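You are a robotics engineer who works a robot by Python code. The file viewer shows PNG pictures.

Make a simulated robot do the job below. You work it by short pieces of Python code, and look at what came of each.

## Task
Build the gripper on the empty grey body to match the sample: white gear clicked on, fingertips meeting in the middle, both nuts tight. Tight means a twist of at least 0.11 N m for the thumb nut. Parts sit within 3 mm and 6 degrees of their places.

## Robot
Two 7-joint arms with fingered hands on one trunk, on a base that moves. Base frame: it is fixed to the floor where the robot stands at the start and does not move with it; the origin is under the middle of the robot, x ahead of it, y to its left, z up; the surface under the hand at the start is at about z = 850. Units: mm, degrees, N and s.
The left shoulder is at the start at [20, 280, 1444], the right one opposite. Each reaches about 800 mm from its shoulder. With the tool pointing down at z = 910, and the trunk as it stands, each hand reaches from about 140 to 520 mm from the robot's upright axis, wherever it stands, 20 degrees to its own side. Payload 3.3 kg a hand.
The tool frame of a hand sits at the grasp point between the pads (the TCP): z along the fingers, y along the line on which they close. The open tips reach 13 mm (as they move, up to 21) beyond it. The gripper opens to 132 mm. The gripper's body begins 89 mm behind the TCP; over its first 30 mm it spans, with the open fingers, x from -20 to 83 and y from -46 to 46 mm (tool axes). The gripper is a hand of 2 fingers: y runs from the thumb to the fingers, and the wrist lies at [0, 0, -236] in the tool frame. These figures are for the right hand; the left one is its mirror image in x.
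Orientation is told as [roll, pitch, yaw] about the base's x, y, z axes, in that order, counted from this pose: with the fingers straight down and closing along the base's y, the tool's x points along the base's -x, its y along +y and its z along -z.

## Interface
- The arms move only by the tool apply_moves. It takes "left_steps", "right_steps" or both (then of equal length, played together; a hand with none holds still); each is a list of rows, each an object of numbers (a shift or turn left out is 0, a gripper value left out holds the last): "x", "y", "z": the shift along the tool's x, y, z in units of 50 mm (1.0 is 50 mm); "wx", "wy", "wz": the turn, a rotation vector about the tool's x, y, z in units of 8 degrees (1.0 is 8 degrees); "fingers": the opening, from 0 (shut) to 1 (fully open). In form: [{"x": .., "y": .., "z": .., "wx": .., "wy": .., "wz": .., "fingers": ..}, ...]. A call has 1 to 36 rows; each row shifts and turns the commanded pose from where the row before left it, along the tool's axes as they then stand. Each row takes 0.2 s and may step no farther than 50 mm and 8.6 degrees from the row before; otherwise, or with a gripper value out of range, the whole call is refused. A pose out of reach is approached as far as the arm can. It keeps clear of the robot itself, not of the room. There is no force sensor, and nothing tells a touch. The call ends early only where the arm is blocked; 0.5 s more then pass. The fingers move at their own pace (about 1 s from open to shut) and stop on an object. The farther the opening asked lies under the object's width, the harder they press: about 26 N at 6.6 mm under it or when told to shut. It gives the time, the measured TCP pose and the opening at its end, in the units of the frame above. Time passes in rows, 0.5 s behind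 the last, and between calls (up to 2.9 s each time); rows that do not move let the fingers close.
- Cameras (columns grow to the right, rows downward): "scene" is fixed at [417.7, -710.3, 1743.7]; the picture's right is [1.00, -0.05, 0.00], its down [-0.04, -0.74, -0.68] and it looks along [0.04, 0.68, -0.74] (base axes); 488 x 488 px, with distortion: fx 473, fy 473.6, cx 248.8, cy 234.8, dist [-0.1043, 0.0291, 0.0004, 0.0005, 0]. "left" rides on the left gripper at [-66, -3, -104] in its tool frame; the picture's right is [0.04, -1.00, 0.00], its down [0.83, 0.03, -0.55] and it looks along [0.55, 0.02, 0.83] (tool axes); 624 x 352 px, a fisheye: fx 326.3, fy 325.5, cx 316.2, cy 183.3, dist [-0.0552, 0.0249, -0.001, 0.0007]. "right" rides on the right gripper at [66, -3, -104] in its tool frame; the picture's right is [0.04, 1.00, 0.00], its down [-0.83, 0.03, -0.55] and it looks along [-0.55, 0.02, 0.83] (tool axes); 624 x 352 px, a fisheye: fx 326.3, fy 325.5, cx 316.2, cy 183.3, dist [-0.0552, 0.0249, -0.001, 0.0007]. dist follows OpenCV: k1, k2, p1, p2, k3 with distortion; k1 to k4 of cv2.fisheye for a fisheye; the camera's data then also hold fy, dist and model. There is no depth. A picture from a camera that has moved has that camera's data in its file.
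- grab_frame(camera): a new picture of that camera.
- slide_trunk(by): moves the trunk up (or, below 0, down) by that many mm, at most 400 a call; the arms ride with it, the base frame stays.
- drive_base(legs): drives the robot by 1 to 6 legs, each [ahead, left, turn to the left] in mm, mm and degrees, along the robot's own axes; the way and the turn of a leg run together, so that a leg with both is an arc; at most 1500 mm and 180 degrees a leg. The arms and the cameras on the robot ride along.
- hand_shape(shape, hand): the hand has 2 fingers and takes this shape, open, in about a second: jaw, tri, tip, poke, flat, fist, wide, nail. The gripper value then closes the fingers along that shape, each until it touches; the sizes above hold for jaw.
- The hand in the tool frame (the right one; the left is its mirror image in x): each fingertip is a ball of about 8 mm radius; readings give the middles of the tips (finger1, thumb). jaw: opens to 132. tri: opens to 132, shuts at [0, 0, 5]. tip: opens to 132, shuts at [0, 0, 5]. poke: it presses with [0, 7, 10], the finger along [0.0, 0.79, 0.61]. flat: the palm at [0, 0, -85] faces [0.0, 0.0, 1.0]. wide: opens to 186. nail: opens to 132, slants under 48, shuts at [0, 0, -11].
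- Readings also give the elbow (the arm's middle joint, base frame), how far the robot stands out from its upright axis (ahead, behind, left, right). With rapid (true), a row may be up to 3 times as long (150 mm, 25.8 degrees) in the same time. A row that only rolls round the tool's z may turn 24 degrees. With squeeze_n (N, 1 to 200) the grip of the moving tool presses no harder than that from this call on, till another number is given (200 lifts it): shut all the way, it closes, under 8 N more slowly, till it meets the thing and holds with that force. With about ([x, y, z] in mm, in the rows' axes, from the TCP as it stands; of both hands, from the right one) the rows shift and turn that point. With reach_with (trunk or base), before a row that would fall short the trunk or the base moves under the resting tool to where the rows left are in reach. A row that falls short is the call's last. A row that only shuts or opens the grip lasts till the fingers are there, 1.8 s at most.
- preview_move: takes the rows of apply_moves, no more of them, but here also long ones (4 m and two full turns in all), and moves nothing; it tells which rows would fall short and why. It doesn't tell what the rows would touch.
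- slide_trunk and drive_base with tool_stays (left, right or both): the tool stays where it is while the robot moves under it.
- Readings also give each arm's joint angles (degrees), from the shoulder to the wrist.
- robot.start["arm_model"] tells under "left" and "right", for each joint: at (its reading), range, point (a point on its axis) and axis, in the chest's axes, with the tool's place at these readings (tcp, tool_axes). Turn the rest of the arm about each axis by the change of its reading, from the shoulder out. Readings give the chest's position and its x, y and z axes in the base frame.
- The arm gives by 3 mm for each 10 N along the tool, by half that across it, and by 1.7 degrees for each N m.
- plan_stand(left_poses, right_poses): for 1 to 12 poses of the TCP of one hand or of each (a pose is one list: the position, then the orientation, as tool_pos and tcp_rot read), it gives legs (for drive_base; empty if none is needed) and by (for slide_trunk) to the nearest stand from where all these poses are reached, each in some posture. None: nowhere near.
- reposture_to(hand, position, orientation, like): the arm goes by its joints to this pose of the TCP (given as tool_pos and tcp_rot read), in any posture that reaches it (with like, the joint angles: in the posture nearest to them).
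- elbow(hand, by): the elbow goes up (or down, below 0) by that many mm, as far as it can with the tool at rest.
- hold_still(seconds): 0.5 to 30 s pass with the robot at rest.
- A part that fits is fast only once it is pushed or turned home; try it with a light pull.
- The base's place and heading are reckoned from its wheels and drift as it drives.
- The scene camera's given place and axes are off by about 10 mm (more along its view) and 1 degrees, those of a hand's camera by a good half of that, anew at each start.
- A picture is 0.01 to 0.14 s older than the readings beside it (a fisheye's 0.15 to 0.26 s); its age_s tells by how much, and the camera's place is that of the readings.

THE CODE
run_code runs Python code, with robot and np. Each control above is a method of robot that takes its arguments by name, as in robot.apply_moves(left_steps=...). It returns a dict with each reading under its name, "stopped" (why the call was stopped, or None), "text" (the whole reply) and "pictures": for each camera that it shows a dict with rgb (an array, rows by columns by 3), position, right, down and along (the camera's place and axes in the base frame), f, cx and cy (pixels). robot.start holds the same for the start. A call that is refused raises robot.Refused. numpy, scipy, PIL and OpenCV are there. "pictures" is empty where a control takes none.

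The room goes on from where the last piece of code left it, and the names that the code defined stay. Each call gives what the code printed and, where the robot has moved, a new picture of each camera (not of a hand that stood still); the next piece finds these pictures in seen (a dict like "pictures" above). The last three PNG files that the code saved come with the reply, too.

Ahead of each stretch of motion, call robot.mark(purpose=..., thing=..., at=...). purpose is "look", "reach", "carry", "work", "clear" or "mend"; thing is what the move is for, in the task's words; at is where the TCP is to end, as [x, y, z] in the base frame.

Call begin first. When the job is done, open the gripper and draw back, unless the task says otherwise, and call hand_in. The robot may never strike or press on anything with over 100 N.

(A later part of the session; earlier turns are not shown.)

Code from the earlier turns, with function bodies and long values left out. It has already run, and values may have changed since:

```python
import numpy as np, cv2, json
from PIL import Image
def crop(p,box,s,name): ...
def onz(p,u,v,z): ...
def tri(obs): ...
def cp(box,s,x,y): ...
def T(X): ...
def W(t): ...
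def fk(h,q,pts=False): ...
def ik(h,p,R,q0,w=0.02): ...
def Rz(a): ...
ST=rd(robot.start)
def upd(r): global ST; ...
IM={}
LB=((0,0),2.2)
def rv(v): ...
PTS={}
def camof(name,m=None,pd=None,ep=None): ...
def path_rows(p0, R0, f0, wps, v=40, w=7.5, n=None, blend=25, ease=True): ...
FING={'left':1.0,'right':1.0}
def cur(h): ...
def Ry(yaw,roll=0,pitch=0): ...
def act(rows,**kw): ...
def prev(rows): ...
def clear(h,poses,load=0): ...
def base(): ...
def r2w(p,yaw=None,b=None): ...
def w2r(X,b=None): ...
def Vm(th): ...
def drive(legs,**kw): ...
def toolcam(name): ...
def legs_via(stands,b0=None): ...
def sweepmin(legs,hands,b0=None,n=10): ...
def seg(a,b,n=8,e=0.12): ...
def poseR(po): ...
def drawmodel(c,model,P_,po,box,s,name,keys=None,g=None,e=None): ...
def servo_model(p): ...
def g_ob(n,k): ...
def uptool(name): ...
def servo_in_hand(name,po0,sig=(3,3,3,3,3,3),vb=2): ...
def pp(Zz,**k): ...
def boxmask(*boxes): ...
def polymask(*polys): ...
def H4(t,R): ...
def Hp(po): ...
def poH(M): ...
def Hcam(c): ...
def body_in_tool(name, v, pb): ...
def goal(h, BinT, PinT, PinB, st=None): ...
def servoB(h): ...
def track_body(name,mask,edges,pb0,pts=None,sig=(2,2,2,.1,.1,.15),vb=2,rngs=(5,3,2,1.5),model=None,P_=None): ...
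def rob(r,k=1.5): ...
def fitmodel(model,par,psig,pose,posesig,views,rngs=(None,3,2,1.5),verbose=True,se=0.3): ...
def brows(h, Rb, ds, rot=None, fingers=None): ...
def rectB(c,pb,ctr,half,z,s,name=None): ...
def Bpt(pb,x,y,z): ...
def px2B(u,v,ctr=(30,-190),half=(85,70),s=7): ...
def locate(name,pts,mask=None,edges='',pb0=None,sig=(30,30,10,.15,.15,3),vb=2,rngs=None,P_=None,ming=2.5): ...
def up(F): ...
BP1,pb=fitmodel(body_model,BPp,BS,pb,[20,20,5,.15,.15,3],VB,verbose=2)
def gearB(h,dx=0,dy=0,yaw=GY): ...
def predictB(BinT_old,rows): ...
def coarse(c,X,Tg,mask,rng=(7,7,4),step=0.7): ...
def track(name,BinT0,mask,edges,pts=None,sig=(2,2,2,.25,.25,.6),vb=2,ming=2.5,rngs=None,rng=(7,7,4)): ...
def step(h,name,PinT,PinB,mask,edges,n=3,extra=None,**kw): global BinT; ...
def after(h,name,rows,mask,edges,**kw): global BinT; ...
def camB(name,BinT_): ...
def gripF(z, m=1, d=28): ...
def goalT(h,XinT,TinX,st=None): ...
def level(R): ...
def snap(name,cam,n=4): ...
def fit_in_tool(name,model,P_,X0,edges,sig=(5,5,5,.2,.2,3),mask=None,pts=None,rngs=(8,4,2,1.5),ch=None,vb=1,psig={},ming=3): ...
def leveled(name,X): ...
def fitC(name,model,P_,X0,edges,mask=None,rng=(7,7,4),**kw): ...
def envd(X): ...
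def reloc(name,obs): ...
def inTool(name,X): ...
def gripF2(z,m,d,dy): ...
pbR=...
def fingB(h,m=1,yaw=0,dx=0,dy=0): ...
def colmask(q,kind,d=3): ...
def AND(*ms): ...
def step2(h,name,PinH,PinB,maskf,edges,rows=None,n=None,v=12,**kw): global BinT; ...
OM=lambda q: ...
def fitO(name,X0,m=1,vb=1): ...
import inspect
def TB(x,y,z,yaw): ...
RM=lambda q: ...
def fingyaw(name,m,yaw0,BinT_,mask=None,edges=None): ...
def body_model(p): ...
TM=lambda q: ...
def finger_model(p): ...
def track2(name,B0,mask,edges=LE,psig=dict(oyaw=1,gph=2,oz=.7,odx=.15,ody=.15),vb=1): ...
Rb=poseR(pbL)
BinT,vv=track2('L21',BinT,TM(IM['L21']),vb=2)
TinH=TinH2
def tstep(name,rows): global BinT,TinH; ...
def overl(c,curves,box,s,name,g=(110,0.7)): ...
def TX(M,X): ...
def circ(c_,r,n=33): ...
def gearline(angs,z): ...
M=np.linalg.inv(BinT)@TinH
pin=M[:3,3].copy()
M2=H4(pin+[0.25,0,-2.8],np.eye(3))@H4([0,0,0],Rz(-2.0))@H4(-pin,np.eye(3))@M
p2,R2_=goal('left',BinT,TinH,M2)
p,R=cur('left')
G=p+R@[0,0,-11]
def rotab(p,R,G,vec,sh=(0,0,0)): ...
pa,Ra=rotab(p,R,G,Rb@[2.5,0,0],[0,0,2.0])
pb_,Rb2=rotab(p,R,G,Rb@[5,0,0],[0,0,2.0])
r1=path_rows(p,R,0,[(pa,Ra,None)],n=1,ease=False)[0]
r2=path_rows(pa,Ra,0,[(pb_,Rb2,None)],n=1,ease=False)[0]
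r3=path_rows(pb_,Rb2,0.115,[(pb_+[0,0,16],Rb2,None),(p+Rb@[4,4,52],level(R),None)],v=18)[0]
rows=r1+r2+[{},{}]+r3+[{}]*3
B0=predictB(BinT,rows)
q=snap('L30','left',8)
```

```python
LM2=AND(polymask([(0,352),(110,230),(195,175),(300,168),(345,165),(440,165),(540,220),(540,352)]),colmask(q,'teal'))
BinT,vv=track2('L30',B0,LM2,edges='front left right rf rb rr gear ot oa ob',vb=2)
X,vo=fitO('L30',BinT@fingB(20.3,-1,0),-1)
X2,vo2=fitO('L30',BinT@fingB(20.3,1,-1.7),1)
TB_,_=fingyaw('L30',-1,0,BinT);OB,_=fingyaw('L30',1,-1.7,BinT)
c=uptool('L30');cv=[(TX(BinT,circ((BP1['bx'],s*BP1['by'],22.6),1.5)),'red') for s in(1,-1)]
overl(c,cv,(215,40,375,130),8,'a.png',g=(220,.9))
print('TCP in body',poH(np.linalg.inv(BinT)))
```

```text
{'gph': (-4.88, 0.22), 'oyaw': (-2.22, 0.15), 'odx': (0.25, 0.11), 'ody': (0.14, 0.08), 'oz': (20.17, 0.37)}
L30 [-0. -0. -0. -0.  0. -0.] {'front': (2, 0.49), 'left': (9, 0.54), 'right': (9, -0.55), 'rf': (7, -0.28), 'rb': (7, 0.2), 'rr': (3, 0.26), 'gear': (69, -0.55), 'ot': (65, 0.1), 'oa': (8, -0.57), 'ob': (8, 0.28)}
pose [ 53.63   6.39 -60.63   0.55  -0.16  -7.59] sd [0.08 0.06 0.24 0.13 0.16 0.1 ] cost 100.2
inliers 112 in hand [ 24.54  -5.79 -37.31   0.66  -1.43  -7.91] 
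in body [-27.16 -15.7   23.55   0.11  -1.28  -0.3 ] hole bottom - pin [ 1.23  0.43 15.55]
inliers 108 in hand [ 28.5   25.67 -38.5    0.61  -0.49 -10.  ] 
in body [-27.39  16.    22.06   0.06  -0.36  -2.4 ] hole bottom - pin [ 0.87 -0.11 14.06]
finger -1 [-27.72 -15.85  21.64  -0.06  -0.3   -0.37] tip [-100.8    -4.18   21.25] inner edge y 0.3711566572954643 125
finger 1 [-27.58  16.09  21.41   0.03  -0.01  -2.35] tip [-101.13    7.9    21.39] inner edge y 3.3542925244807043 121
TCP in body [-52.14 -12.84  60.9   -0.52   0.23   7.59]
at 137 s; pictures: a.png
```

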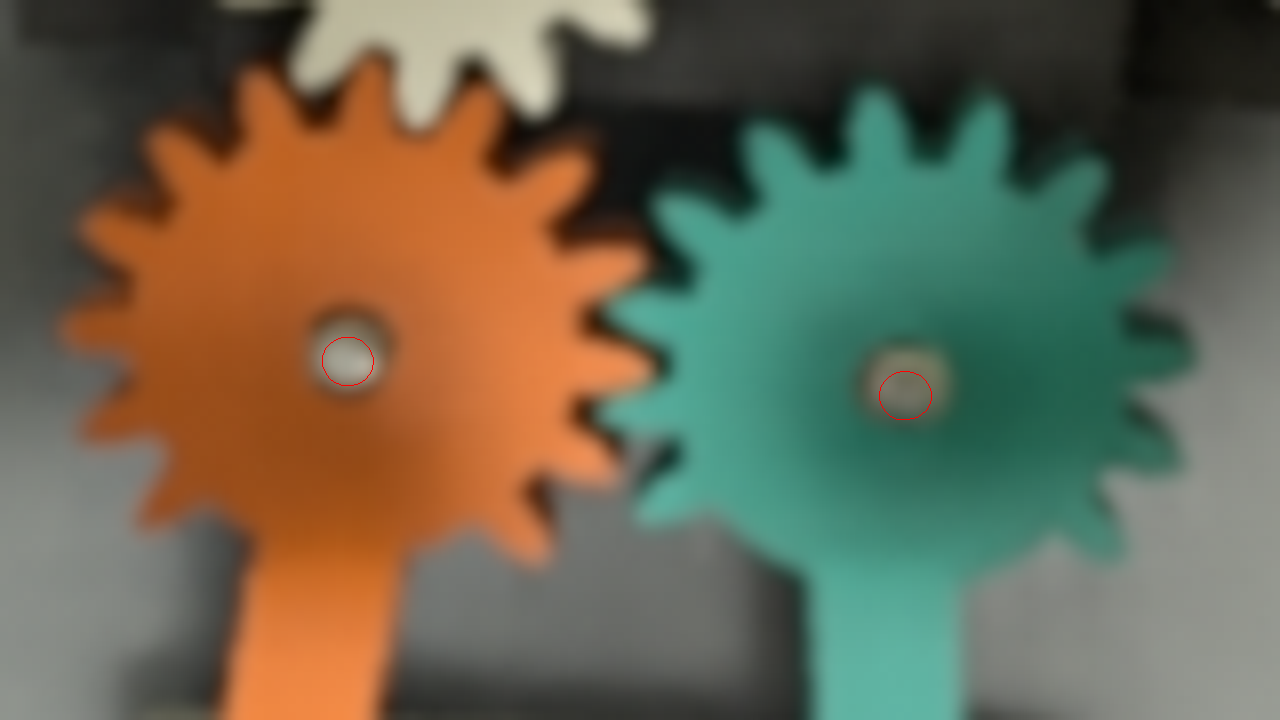

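```python
for k in IM:
    if IM[k]['cam']!='scene':
        st=IM[k]['st'];h=IM[k]['cam'];print(k,np.round(T(np.array(st[h+'_tool_pos']))),round(st[h+'_tcp_rot'][2]-21.4),end=' | ')
print(robot.start['arm_model']['left'])
```

```text
L0 [ 481.  326. 1166.] -21 | R0 [ 331. -107. 1213.] -22 | L1 [ 541.  316. 1148.] -193 | L2 [539. 317. 970.] -194 | R2 [ 332. -108. 1032.] -22 | L3 [580. 284. 911.] -198 | L4 [581. 284. 889.] -198 | L5 [361. 183. 999.] 108 | R3 [ 256.  320. 1032.] 44 | R4 [326. 291. 884.] 65 | R5 [319. 295. 868.] 66 | R6 [319. 294. 889.] 66 | R7 [319. 293. 888.] 66 | R8 [341. 111. 991.] 59 | L6 [ 317. -393. 1000.] 97 | R9 [ 165. -721.  990.] -10 | L7 [ 399. -532.  982.] 90 | L8 [ 454. -515.  944.] 89 | L9 [ 452. -512.  933.] 90 | L10 [ 453. -513.  923.] 90 | L11 [ 452. -512.  904.] 90 | L12 [ 452. -511.  954.] 90 | R10 [ 310. -550.  990.] 25 | R11 [ 449. -496.  969.] 40 | R12 [ 453. -496.  932.] 40 | R13 [ 449. -497.  928.] 40 | R14 [ 449. -498.  923.] 40 | R15 [ 447. -498.  919.] 40 | R16 [ 447. -498.  918.] 40 | R17 [ 448. -498.  920.] 40 | R18 [ 450. -498.  923.] 40 | R19 [ 448. -498.  960.] 40 | R20 [343. 168. 992.] 146 | R21 [468. 300. 880.] -186 | R22 [464. 301. 854.] -186 | R23 [468. 299. 847.] -186 | R24 [468. 297. 877.] -186 | L13 [299. 307. 997.] 106 | L14 [512. 431. 883.] 42 | L15 [514. 430. 850.] 42 | L16 [514. 429. 846.] 42 | L17 [514. 430. 877.] 42 | R25 [ 259. -587.  975.] 158 | L18 [ 209. -236.  978.] 43 | R26 [ 399. -497.  937.] -186 | R27 [ 395. -499.  912.] -188 | R28 [ 398. -500.  910.] -188 | R29 [ 398. -499.  904.] -188 | R30 [ 398. -499.  908.] -188 | R31 [ 395. -498.  914.] -189 | R32 [ 394. -498.  910.] -188 | R33 [ 395. -500.  907.] -188 | R34 [ 395. -499.  907.] -188 | R35 [ 395. -499.  907.] -188 | R36 [ 395. -499.  907.] -188 |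 R37 [ 395. -500.  906.] -188 | R38 [ 396. -499.  903.] -188 | R39 [ 395. -501.  900.] -188 | R40 [ 387. -505.  957.] -188 | R41 [ 352. -505.  896.] -186 | R42 [ 352. -499.  896.] -186 | L19 [ 300. -384.  980.] 10 | L20 [ 397. -532.  923.] 7 | L21 [ 394. -532.  911.] 7 | L22 [ 395. -533.  909.] 7 | L23 [ 396. -532.  905.] 7 | L24 [ 395. -532.  904.] 7 | L24b [ 395. -532.  904.] 7 | L25 [ 395. -532.  904.] 8 | L26 [ 396. -533.  904.] 8 | L26b [ 396. -533.  904.] 8 | L27 [ 396. -534.  904.] 8 | L28 [ 395. -533.  902.] 8 | L29 [ 394. -532.  901.] 6 | L30 [ 400. -529.  951.] 6 | {'at': [-36.29, 124.51, 15.33, 108.11, -56.96, 17.96, -140.85], 'range': [[-66.0, 170.0], [-23.0, 147.0], [-147.0, 147.0], [2.0, 144.0], [-84.0, 84.0], [-115.0, 115.0], [-172.0, 172.0]], 'point': [[15.1, 210.6, 1.5], [15.1, 276.7, 1.6], [44.3, 348.5, 41.8], [138.0, 512.1, 124.4], [305.3, 454.2, 31.2], [319.5, 471.5, -36.0], [319.8, 471.7, -91.0]], 'axis': [[0.0, -1.0, -0.0025], [0.808, 0.0015, -0.5891], [-0.3338, -0.8229, -0.4599], [-0.2546, 0.5484, -0.7965], [-0.5993, -0.7359, -0.3151], [-0.775, 0.6319, -0.0017], [-0.0058, -0.0044, 1.0]], 'slides': [False, False, False, False, False, False, False], 'tcp': [320.8, 472.5, -272.3], 'tool_axes': [[-1.0, 0.0007, -0.0058], [0.0007, 1.0, 0.0045], [0.0058, 0.0044, -1.0]]}
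at 137 s; pictures: none, as the robot has not moved
```

```python
q=snap('S2','scene',8)
ims=[np.asarray(IM[k]['rgb']).astype(np.uint8) for k in ['L14','L17','L13','R3','R4','L1']]
Image.fromarray(np.vstack([np.hstack(ims[i:i+2]) for i in (0,2,4)])).save('a.png')
crop(IM['S0'],(100,70,300,300),5,'b.png'); crop(q,(280,310,488,488),6,'c.png')
```

```text
at 137 s; pictures: a.png, b.png, c.png
```

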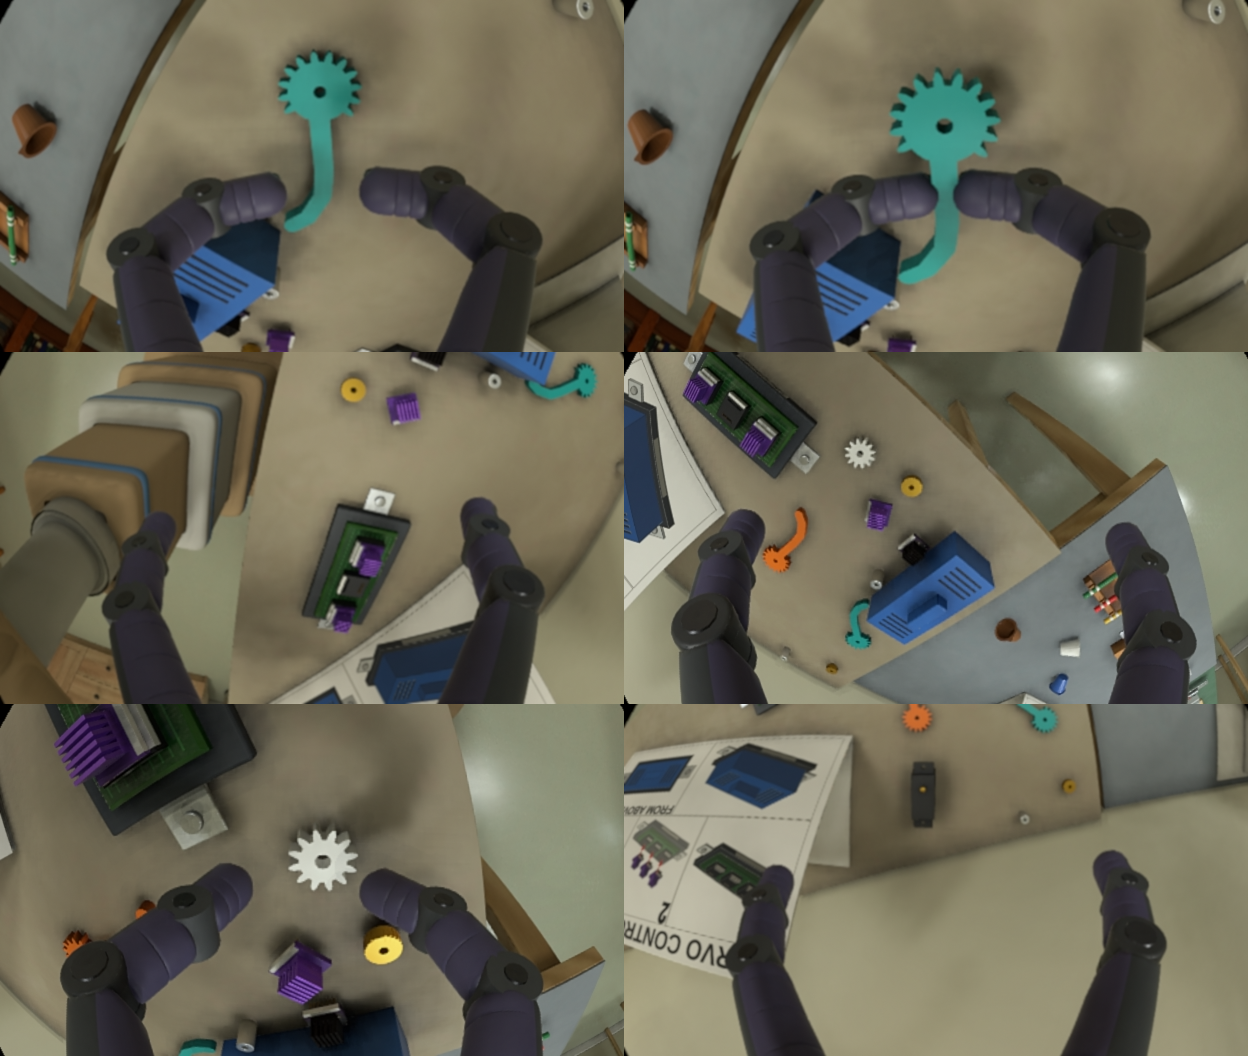

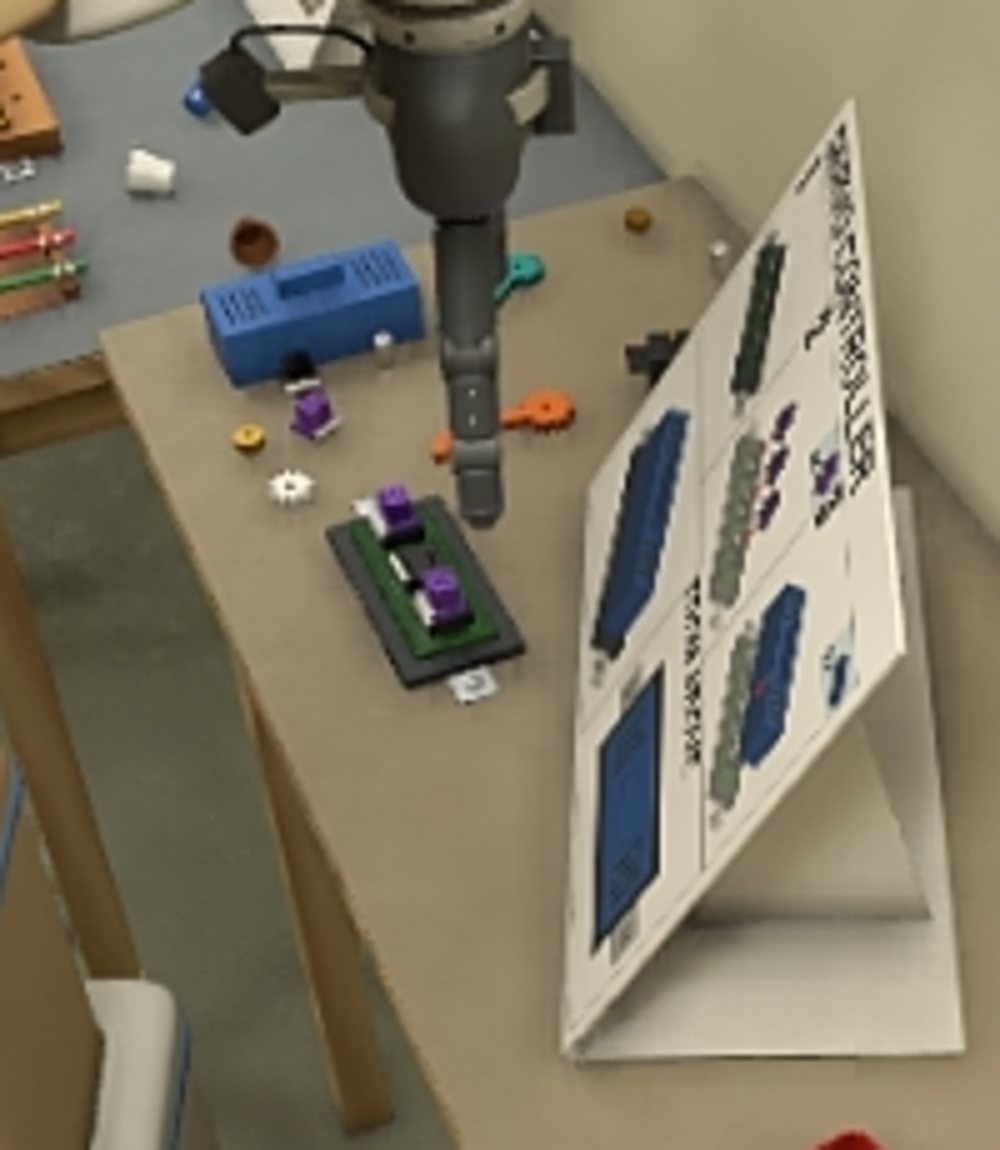

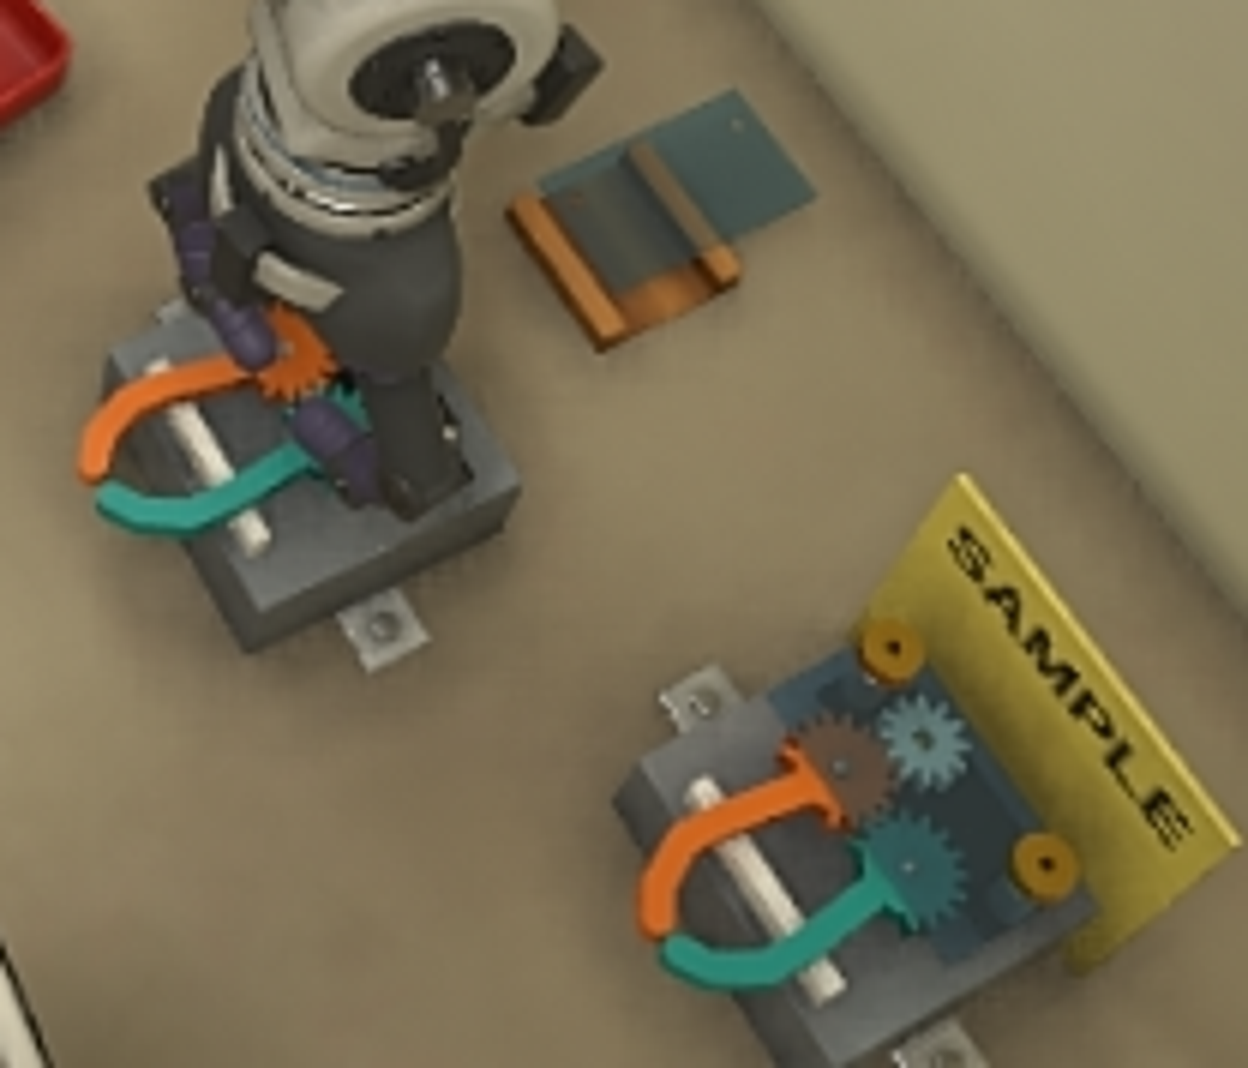

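```python
crop(IM['R4'],(180,200,460,352),4.5,'a.png');crop(IM['R3'],(190,130,400,310),5,'b.png');crop(IM['R13'],(0,0,624,352),2.2,'c.png')
print(IM['R13']['st']['right_fingertips'],IM['R13']['st']['right_grip_width'])
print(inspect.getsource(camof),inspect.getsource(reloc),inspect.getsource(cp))
```

```text
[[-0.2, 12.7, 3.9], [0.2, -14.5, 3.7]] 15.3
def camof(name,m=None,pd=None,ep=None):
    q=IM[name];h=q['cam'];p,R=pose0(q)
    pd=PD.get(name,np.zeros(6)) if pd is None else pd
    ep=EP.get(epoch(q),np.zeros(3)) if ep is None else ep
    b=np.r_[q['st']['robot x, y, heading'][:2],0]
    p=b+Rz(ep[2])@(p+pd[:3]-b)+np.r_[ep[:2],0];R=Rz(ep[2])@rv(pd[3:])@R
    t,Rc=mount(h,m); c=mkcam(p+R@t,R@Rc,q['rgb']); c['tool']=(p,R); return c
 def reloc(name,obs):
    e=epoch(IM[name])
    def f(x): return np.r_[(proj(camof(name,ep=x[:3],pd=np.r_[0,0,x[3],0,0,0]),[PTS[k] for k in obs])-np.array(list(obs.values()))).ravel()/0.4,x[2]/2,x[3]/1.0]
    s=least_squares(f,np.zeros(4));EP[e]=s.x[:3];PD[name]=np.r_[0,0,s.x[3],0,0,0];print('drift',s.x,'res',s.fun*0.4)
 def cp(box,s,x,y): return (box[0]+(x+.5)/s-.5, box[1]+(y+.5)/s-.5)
at 137 s; pictures: a.png, b.png, c.png
```

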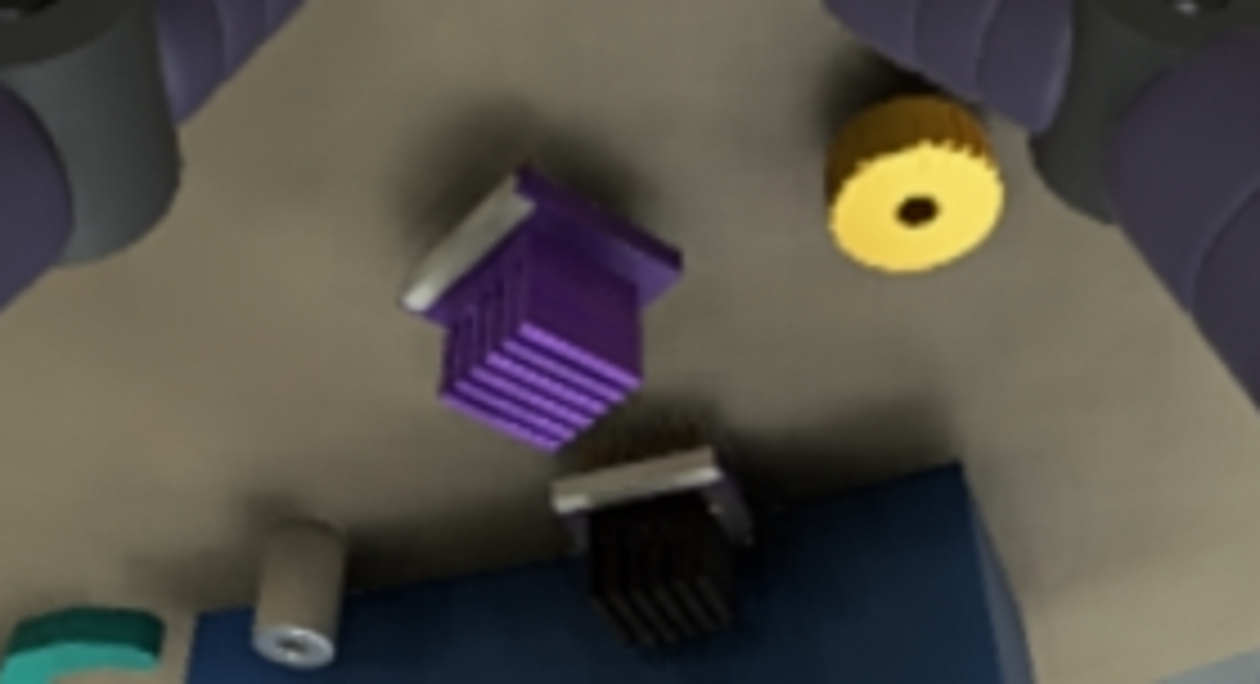

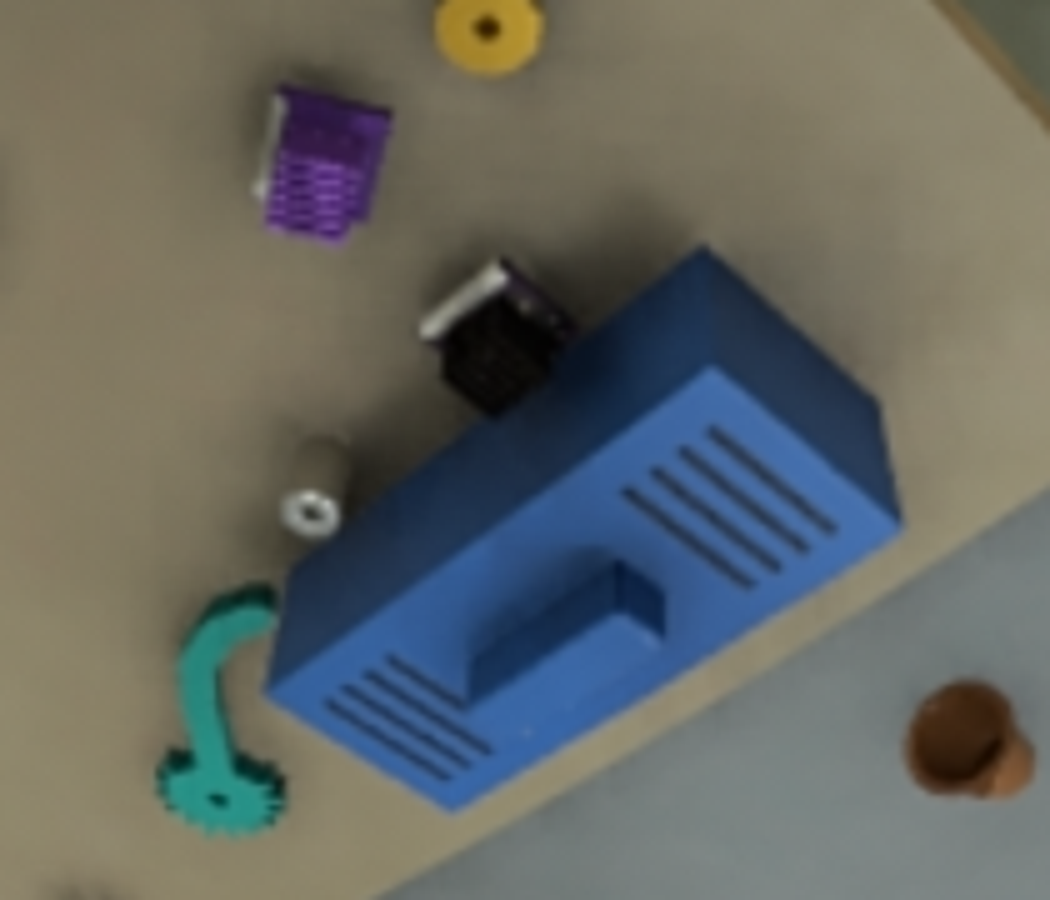

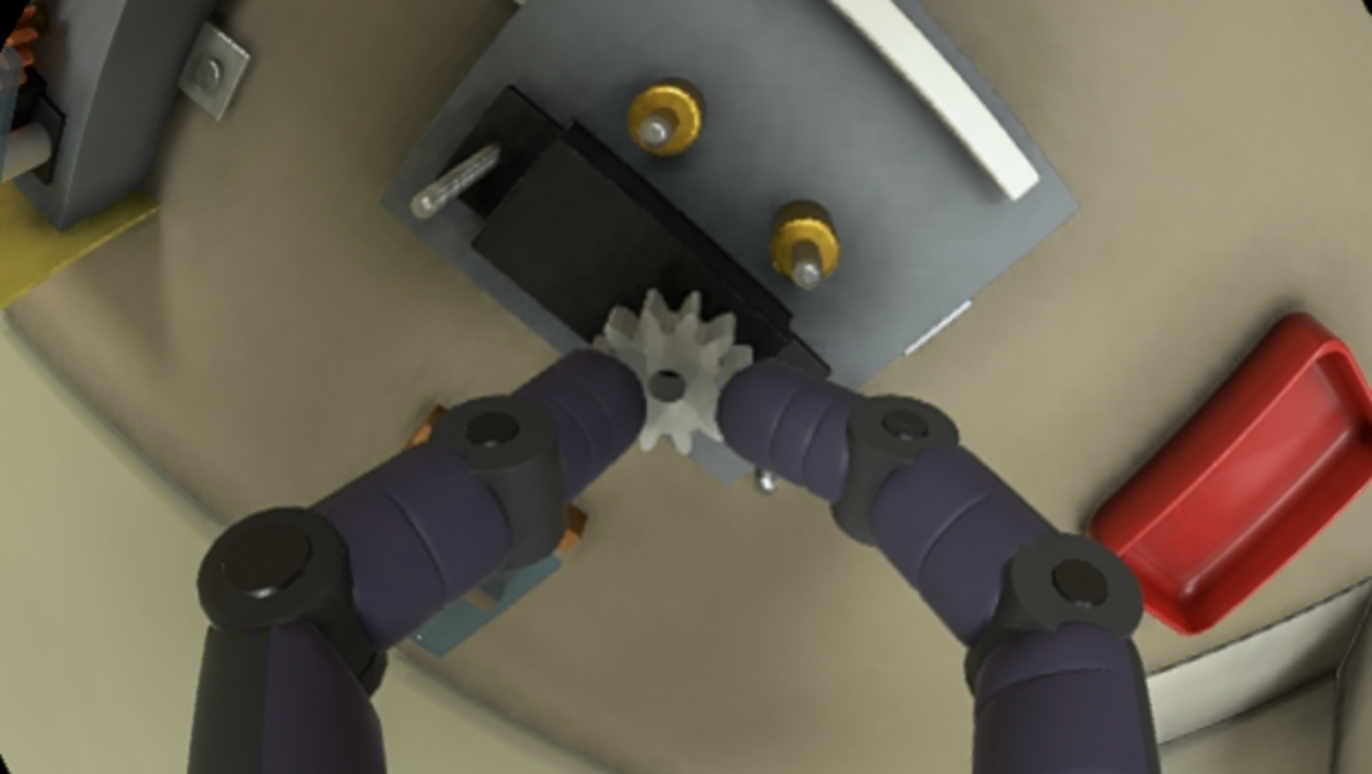

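```python
c3,c4=camof('R3'),camof('R4');A=((180,200),4.5);B_=((190,130),5)
def t2(a,b): 
    r_=tri([(c4,*cp(*A,*a)),(c3,*cp(*B_,*b))]);return r_
for nm,a,b in [('sp1',(293,646),(311,513)),('nut1',(916,210),(488,28)),('boxc0',(961,463),(706,247)),('boxc1',(197,612),(290,570)),('blk_w0',(712,452),(500,263)),('blk_w1',(552,490),(421,330)),('blk_top',(640,648),(495,418)),('blk_top2',(592,597),(443,372)),('pur_top',(550,450),(335,243)),('pur_top2',(442,397),(266,228))]:
    try: r_=t2(a,b);X=r_[0] if isinstance(r_,tuple) else r_;print(nm,np.round(T(X),1),r_[1] if isinstance(r_,tuple) else '')
    except Exception as e: print(nm,e)
def onx(c,u,v,x):
    P0=onz(c,u,v,0);d=P0-c['position'];return c['position']+d*(x-c['position'][0])/d[0]
c=toolcam('R13')
for uv in [(492,430),(262,562),(905,425),(1078,581)]: print('jaw',np.round(onx(c,*cp(*LB,*uv),12),1),np.round(onx(c,*cp(*LB,*uv),14),1))
c=toolcam('R30')
for uv in [(435,438),(208,570),(921,449),(1131,592)]: print('nail',np.round(onx(c,*cp(*LB,*uv),12),1))
```

```text
sp1 [414.8 398.9 871.7] [array([ 0.2, -0.1]), array([-0.1,  0.1])]
nut1 [312.7 351.1 863.5] [array([ 0. , -0.1]), array([-0.,  0.])]
boxc0 [319.5 415.7 852.8] [array([-0.1,  0.1]), array([ 0.1, -0.1])]
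boxc1 [448.4 416.6 851.6] [array([-0.2,  0.1]), array([ 0.1, -0.1])]
blk_w0 [347.8 388.  859.7] [array([ 0., -0.]), array([-0.,  0.])]
blk_w1 [370.1 388.1 859.9] [array([-0.2,  0.1]), array([ 0.1, -0.1])]
blk_top [364.3 404.4 877.7] [array([-0.2,  0.2]), array([ 0.1, -0.1])]
blk_top2 [365.1 391.  876.1] [array([ 0.6, -0.4]), array([-0.3,  0.3])]
pur_top [356.7 357.4 877.7] [array([-0.3,  0.2]), array([ 0.1, -0.2])]
pur_top2 [364.7 347.2 875.6] [array([-0.4,  0.3]), array([ 0.2, -0.2])]
jaw [ 12.  -23.9 -19.6] [ 14.  -23.  -22.4]
jaw [ 12.  -44.1 -44.6] [ 14.  -42.4 -46.3]
jaw [ 12.   26.8 -15.8] [ 14.   25.7 -18.7]
jaw [ 12.   40.1 -43.7] [ 14.   38.4 -45.5]
nail [ 12.  -30.6 -21.7]
nail [ 12.  -50.4 -47. ]
nail [ 12.   27.7 -20.8]
nail [ 12.   46.4 -46. ]
at 137 s; pictures: none, as the robot has not moved
```

```python
def reachR(h,stand_,tp,RT,q0,tr=-180):
    Rb_=Rz(stand_[2]); c=np.array([stand_[0],stand_[1],1443.3+tr])+Rb_@np.array([6,0,0])
    q,e=ik(h,Rb_.T@(np.array(tp)-c),Rb_.T@RT,np.array(q0,float)); el=Rb_@fk(h,q,True)[2][3]+c
    return np.round(q),round(float(e),1),np.round(el)
def tiltR(h,yaw,t): # t>0: the wrist leans to the camera's side
    cd=yaw+(0 if h=='left' else 180);return rv(Rz(cd)@[0,t,0])@Ry(yaw)
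print(tiltR('left',180,16)[:,2])
qL=ST['left_joint angles'];qR=[100,0,-120,80,-60,15,60]
for s in [(50,120,50),(50,120,35),(50,120,20),(50,120,5),(50,120,-10),(50,120,-25),(50,200,20),(50,200,0),(50,200,-20),(20,260,10),(20,260,-10)]:
    print(s,'R',reachR('right',s,(415,399,870),tiltR('right',90,0),qR)[:2],'L',reachR('left',s,(649,400,870),tiltR('left',180,16),list(qL[:6])+[100])[:2])
```

```text
[ 0.28 -0.   -0.96]
(50, 120, 50) R (array([  95.,   -8., -134.,   62.,  -51.,   24.,   36.]), 0.0) L (array([ 61., -21., -61.,  34., -40., -35., -35.]), 192.2)
(50, 120, 35) R (array([  88.,  -21., -124.,   42.,  -60.,   22.,   16.]), 35.4) L (array([  84.,  -21., -143.,   28.,  -24.,   24.,   46.]), 129.2)
(50, 120, 20) R (array([ 75., -21., -88.,  42., -72., -14., -11.]), 95.3) L (array([  81.,  -17., -145.,   16.,  -34.,   31.,   46.]), 67.8)
(50, 120, 5) R (array([ 69., -21., -84.,  53., -67., -23., -21.]), 153.4) L (array([  81.,   -4., -145.,   17.,  -39.,   35.,   46.]), 11.8)
(50, 120, -10) R (array([ 58., -21., -81.,  63., -61., -33., -36.]), 208.1) L (array([  96.,   28., -140.,   64.,  -38.,   11.,   56.]), 0.0)
(50, 120, -25) R (array([  17.,  -21.,  -75.,   78.,  -18.,  -72., -107.]), 248.1) L (array([ 104.,   57., -141.,   88.,  -42.,   -4.,   56.]), 0.0)
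(50, 200, 20) R (array([ 79., -21., -96.,  42., -76.,  -5.,  -7.]), 39.7) L (array([  83.,  -21., -145.,   23.,  -33.,   28.,   54.]), 73.2)
(50, 200, 0) R (array([ 71., -21., -87.,  55., -72., -20., -20.]), 116.4) L (array([  84.,   -6., -145.,   23.,  -41.,   32.,   56.]), 0.2)
(50, 200, -20) R (array([ 57., -21., -82.,  66., -65., -33., -41.]), 186.9) L (array([  99.,   36., -137.,   80.,  -43.,   -1.,   67.]), 0.0)
(20, 260, 10) R (array([ 79., -21., -96.,  42., -75.,  -6., -17.]), 44.2) L (array([  81.,  -21., -145.,   17.,  -38.,   29.,   57.]), 68.0)
(20, 260, -10) R (array([ 71., -21., -86.,  55., -71., -20., -31.]), 120.9) L (array([  87.,    0., -145.,   34.,  -40.,   27.,   65.]), 0.0)
at 137 s; pictures: none, as the robot has not moved
```

```python
q=snap('R43','right',4);crop(q,(0,0,624,352),2.2,'a.png');print(robot.start['text'][:1500]);print({k:np.round(T(v)) for k,v in PTS.items()})
```

```text
t: 0.0
left_tool_pos: [328.8, 478.9, 1166.0]
left_tcp_rot: [0.1, 0.1, 0.0]
left_grip_width: 131.8
left_shape: jaw
left_fingertips: [[-0.6, 73.4, 5.2], [-0.1, -75.3, 4.6]]
left_joint angles: [-36.3, 124.5, 15.3, 108.1, -57.0, 18.0, -140.8]
left_elbow: [142.4, 514.8, 1567.9]
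right_tool_pos: [347.0, 20.6, 1213.4]
right_tcp_rot: [0.1, 0.0, -0.1]
right_grip_width: 132.1
right_shape: jaw
right_fingertips: [[-0.3, 74.3, 4.9], [-0.9, -74.3, 5.1]]
right_joint angles: [108.3, -14.8, -96.6, 74.4, -83.8, 19.9, 89.3]
right_elbow: [283.1, -178.8, 1529.4]
trunk travel left (down, up): [-725.0, 36.0]
robot x, y, heading: [-0.5, 3.2, -0.1]
stands out: [420.0, 280.0, 594.0, 340.0]
chest position: [5.4, 2.9, 1443.3]
chest axes: [[1.0, 0.0, -0.0036], [0.0, 1.0, -0.0025], [0.0036, 0.0025, 1.0]]
{'nut2': array([620., 471., 862.]), 'orange': array([489., 304., 859.]), 'shaft': array([568., 288., 898.]), 'sp2': array([649., 400., 870.]), 'teal': array([526., 454., 859.]), 'gear': array([323., 298., 860.]), 'nut1': array([313., 351., 864.]), 'sp1': array([416., 399., 871.]), 'screwA': array([362., 263., 862.])}
at 137 s; pictures: a.png
```

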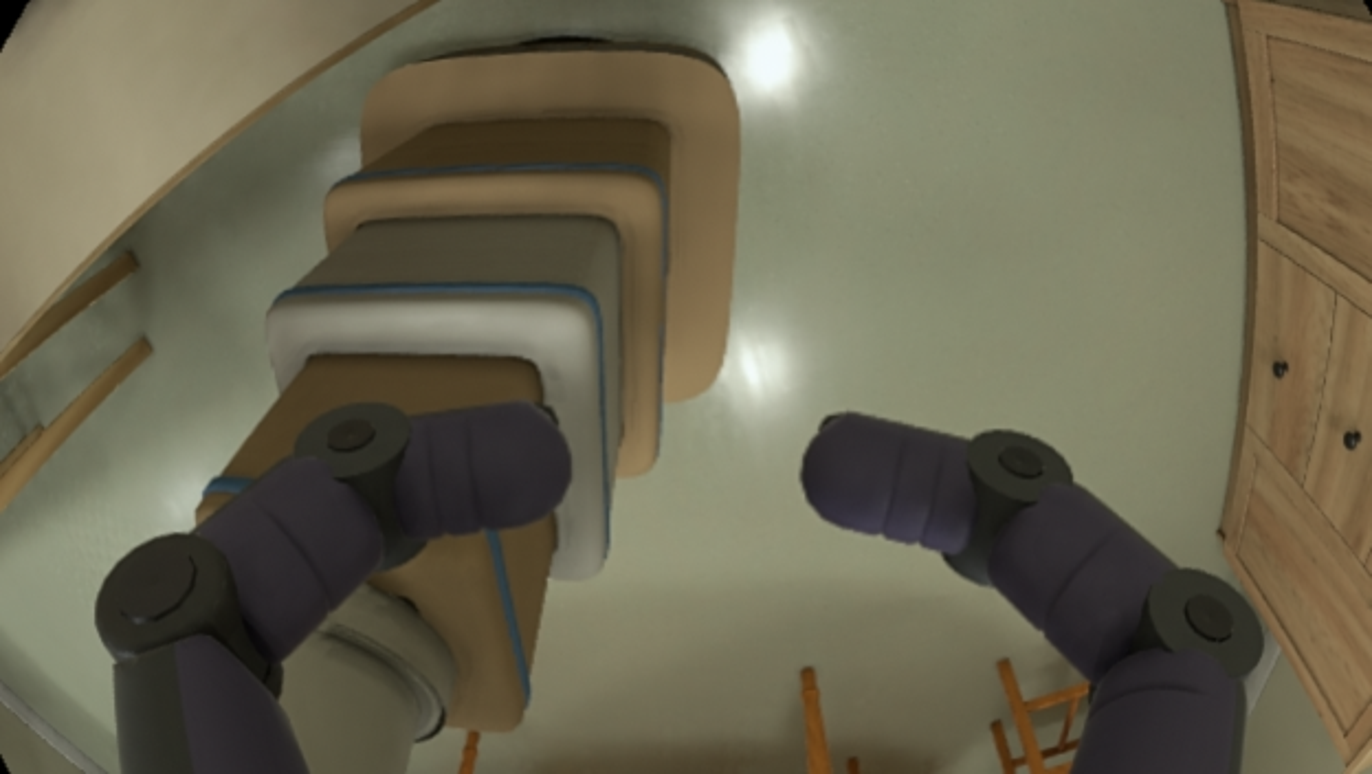

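```python
c=camof('R43');b=base()
for uv in [(365,100),(420,58),(700,55),(738,105),(715,385),(680,400)]:
    print([np.round(w2r(onz(c,*cp(*LB,*uv),z))[:2]).tolist() for z in (200,300)])
s1=T(Hp(pbR)[:3]@[0,35.4,33,1]);s2=T(Hp(pbR)[:3]@[0,-35.4,33,1]);print(s1,s2)
for s in [(10,-470,-5.5),(30,-460,-7),(45,-445,-9.5),(45,-445,-12),(60,-430,-12)]:
    print(s,'L',reachR('left',s,s1+[0,0,-5],tiltR('left',70,16),list(qL[:6])+[0])[:2],reachR('left',s,s1+[0,0,5],tiltR('left',70,0),list(qL[:6])+[0])[:2],'R',reachR('right',s,s2+[0,0,-5],tiltR('right',110,0),qR)[:2])
```

```text
[[209.0, 233.0], [222.0, 185.0]]
[[257.0, 151.0], [265.0, 113.0]]
[[250.0, -198.0], [259.0, -197.0]]
[[189.0, -246.0], [205.0, -240.0]]
[[-211.0, -239.0], [-150.0, -233.0]]
[[-239.0, -190.0], [-174.0, -190.0]]
[ 451.23 -478.4   921.74] [ 450.93 -549.2   921.77]
(10, -470, -5.5) L (array([  97.,   -1., -123.,   65.,  -47.,   28.,  -29.]), 0.0) (array([ 102.,  -16., -131.,   58.,  -56.,   32.,  -25.]), 0.0) R (array([ 104.,  -21., -145.,   59.,  -39.,   40.,  -24.]), 0.0)
(30, -460, -7) L (array([  97.,    2., -119.,   73.,  -49.,   22.,  -26.]), 0.0) (array([ 102.,  -13., -125.,   65.,  -59.,   26.,  -21.]), 0.0) R (array([ 108.,  -20., -145.,   67.,  -35.,   36.,  -20.]), 0.0)
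(45, -445, -9.5) L (array([  97.,    5., -117.,   79.,  -50.,   18.,  -21.]), 0.0) (array([ 102.,  -11., -122.,   70.,  -61.,   22.,  -17.]), 0.0) R (array([ 109.,  -20., -145.,   71.,  -33.,   34.,  -19.]), 0.0)
(45, -445, -12) L (array([  97.,    9., -116.,   84.,  -50.,   15.,  -19.]), 0.0) (array([ 102.,   -7., -121.,   75.,  -62.,   19.,  -14.]), 0.0) R (array([ 105.,  -21., -139.,   64.,  -43.,   35.,  -28.]), 0.0)
(60, -430, -12) L (array([  96.,    7., -115.,   85.,  -50.,   14.,  -16.]), 0.0) (array([ 101.,  -10., -119.,   75.,  -62.,   19.,  -12.]), 0.0) R (array([ 110.,  -19., -143.,   75.,  -34.,   32.,  -21.]), 0.0)
at 137 s; pictures: none, as the robot has not moved
```

```python
p,R=cur('left');pc,Rc_=r2w((258,175,990),95)
rowsL,poses=path_rows(p,R,FING['left'],[(p+Rb@[-25,25,28],R,None),(pc,Rc_,None)],v=40,w=8.3)
print(len(rowsL),clear('left',poses));prev({'left':rowsL})
pr_,Rr_=cur('right')
for via in [[(-55,-150,10),(50,120,50)],[(-40,-150,25),(50,120,50)],[(-30,-200,20),(50,120,50)],[(50,120,50)]]:
    legs=legs_via(via);print(via,np.round(legs).tolist(),sweepmin(legs,{'left':(pc,Rc_,0),'right':(pr_,Rr_,0)},n=16))
def baseclear(legs,b0=None,n=20):
    b=(base() if b0 is None else b0).copy();best={}
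    for L in legs:
        for s in np.linspace(0,1,n):
            d=Rz(b[2])[:2,:2]@(Vm(L[2]*s)@np.array(L[:2])*s);x=np.r_[b[:2]+d,b[2]+L[2]*s]
            for k,t in dict(l1=(322,455),l2=(310,-775),l3=(185,575)).items():
                u=np.abs(w2r(W(t),x)[:2])-[200,170];best[k]=min(best.get(k,1e9),np.linalg.norm(np.maximum(u,0))-80-28)
        b=x
    return {k:round(v) for k,v in best.items()}
print(baseclear(legs_via([(-40,-150,25),(50,120,50),(50,120,-12)])))
```

```text
11 {'poster': 110}
every row is in reach
left fingertips at the last pose, as now bent (base frame): [[404.0, -243.0, 1000.0], [435.0, -242.0, 1000.0]]
[(-55, -150, 10), (50, 120, 50)] [[-87.0, 278.0, 34.0], [231.0, 185.0, 40.0]] {'left': 49, 'right': 48}
[(-40, -150, 25), (50, 120, 50)] [[-35.0, 291.0, 50.0], [238.0, 161.0, 25.0]] {'left': 43, 'right': 54}
[(-30, -200, 20), (50, 120, 50)] [[-35.0, 237.0, 44.0], [252.0, 219.0, 30.0]] {'left': 46, 'right': 30}
[(50, 120, 50)] [[188.0, 565.0, 74.0]] {'left': -7, 'right': -25}
{'l1': 61, 'l2': 118, 'l3': 104}
at 137 s; pictures: scene
```

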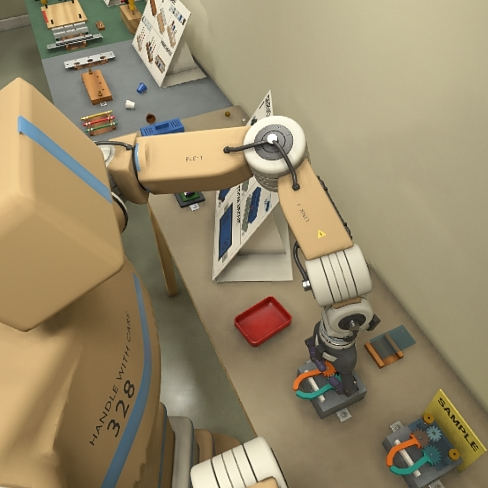

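```python
legs=legs_via([(-55,-150,22),(50,120,50)]);print(sweepmin(legs,{'left':(pc,Rc_,0),'right':(pr_,Rr_,0)},n=16),baseclear(legs))
robot.mark(purpose='clear',thing='teal finger',at=list(pc))
r=act({'left':rowsL})
robot.mark(purpose='reach',thing='spacer',at=list(W((415,399,870))))
r=drive(legs)
q=snap('R44','right',4);q2=snap('L31','left',4);crop(q,(0,0,624,352),2.2,'a.png')
```

```text
{'left': 46, 'right': 60} {'l1': 123, 'l2': 120, 'l3': 128}
t 140.1 stopped None base [153.2, -403.8, -3.1] chest [160.2, -406.0, 1264.7]
left [419.8, -244.1, 988.1] [0.0, 0.2, 91.6] w 14.1 tips [[-0.8, 15.5, -11.6], [0.3, -16.0, -11.2]] q [111.1, 22.7, -105.8, 137.8, -70.9, 6.8, 28.4] el [462.4, -53.3, 1355.4]
t 145.0 stopped None base [8.0, 121.5, 70.4] chest [10.0, 126.0, 1265.9]
left [-71.4, 420.9, 987.6] [-0.1, 0.2, 165.1] w 14.1 tips [[-0.8, 15.5, -11.6], [0.3, -16.0, -11.2]] q [111.1, 22.6, -105.8, 137.8, -70.9, 6.8, 28.5] el [-242.4, 512.1, 1356.5]
right [270.6, 306.3, 985.5] [0.0, 0.2, -109.6] w 30.0 tips [[0.6, 24.8, -10.7], [-0.7, -23.4, -11.0]] q [116.2, 22.4, -113.6, 136.9, -64.2, 6.5, -68.9] el [450.0, 258.9, 1379.3]
at 145 s; pictures: scene, right, left, a.png
```

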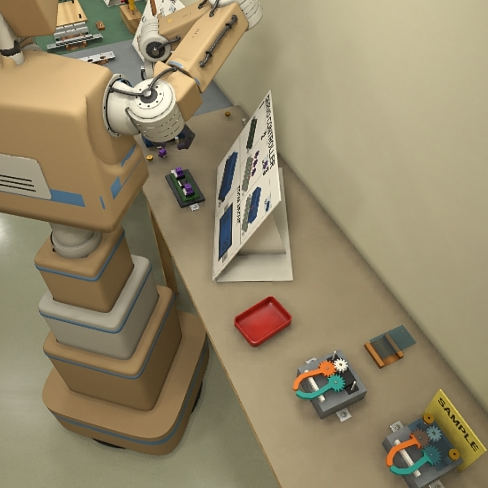

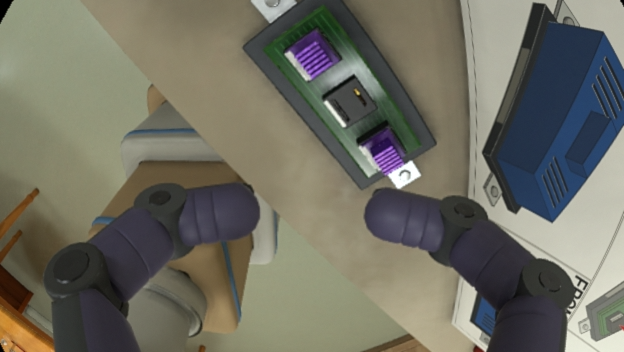

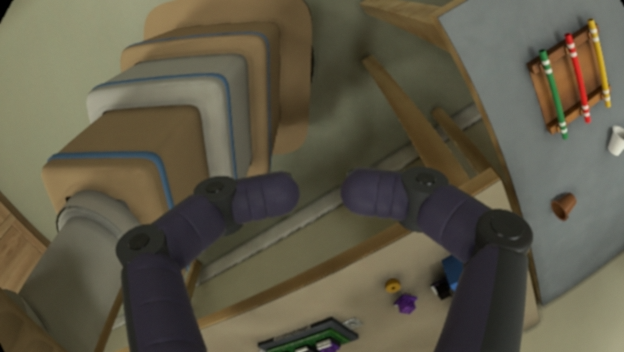

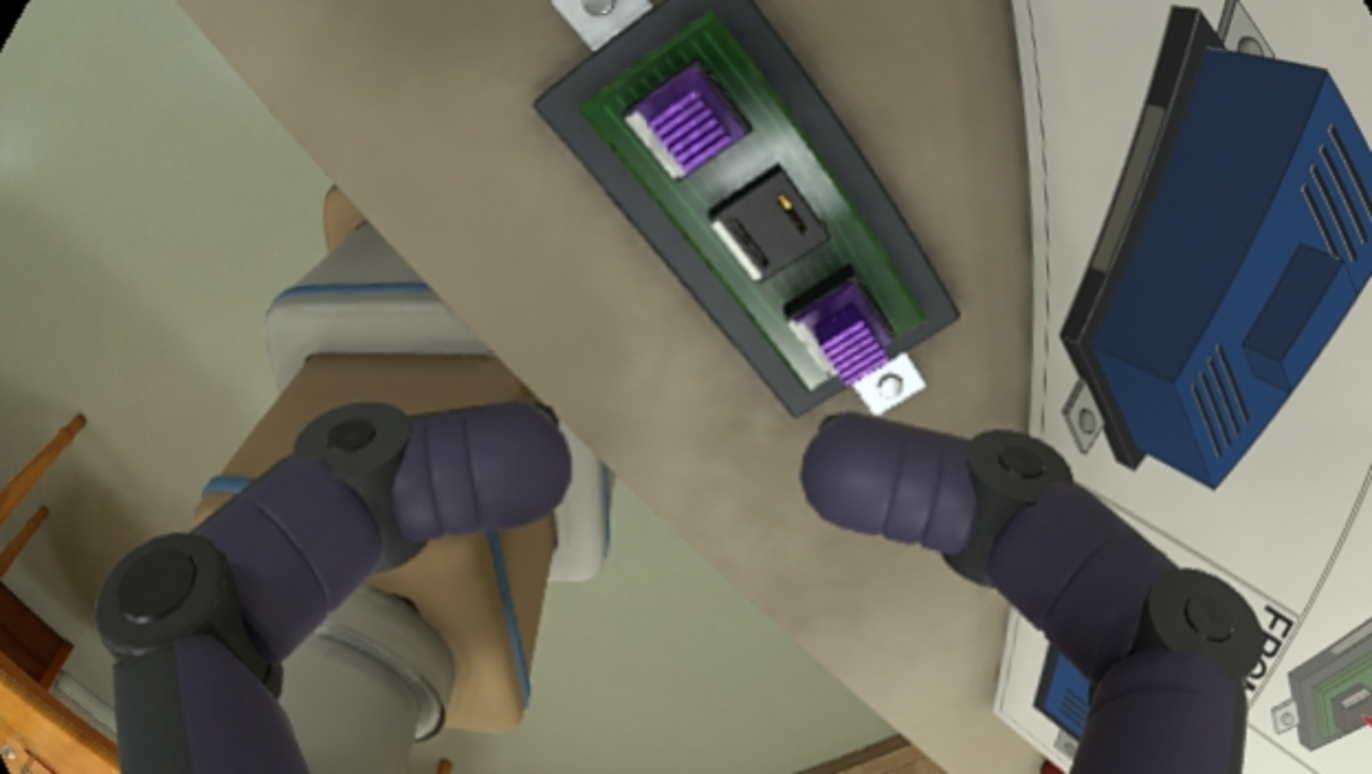

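```python
def RW(RT): return Rz(21.4)@RT
p2=W((415,393,912));R2_=RW(tiltR('right',90,0))
p,R=cur('right')
robot.mark(purpose='reach',thing='spacer',at=list(W((415,399,870))))
r=upd(robot.hand_shape(shape='jaw',hand='right'));FING['right']=1.0
p,R=cur('right')
Rm=RW(Ry(-131-80))
rows,poses=path_rows(p,R,1.0,[(p*0.4+p2*0.6+[0,0,25],Rm,0.4),(p2+[0,0,22],RW(Ry(98)),0.21),(p2,R2_,0.21)],v=30,w=8.2)
print(len(rows),clear('right',poses));rows+=[{}]*2
if prev({'right':rows}):
    r=act({'right':rows},squeeze_n=16);q=snap('R45','right',4);crop(q,(0,0,624,352),2.2,'a.png')
```

```text
19 {'poster': 104, 'bluebox': 17}
every row is in reach
right fingertips at the last pose, as now bent (base frame): [[175.0, 491.0, 907.0], [311.0, 545.0, 907.0]]
t 150.2 stopped None base [8.1, 121.2, 70.4] chest [10.2, 125.4, 1264.8]
right [241.0, 517.4, 913.7] [0.1, 0.1, 111.4] w 26.5 tips [[0.4, 21.8, 4.8], [0.4, -21.9, 4.6]] q [93.7, -5.1, -111.9, 56.5, -72.9, 14.7, 22.2] el [326.3, 333.6, 1270.7]
at 150 s; pictures: scene, right, a.png
```

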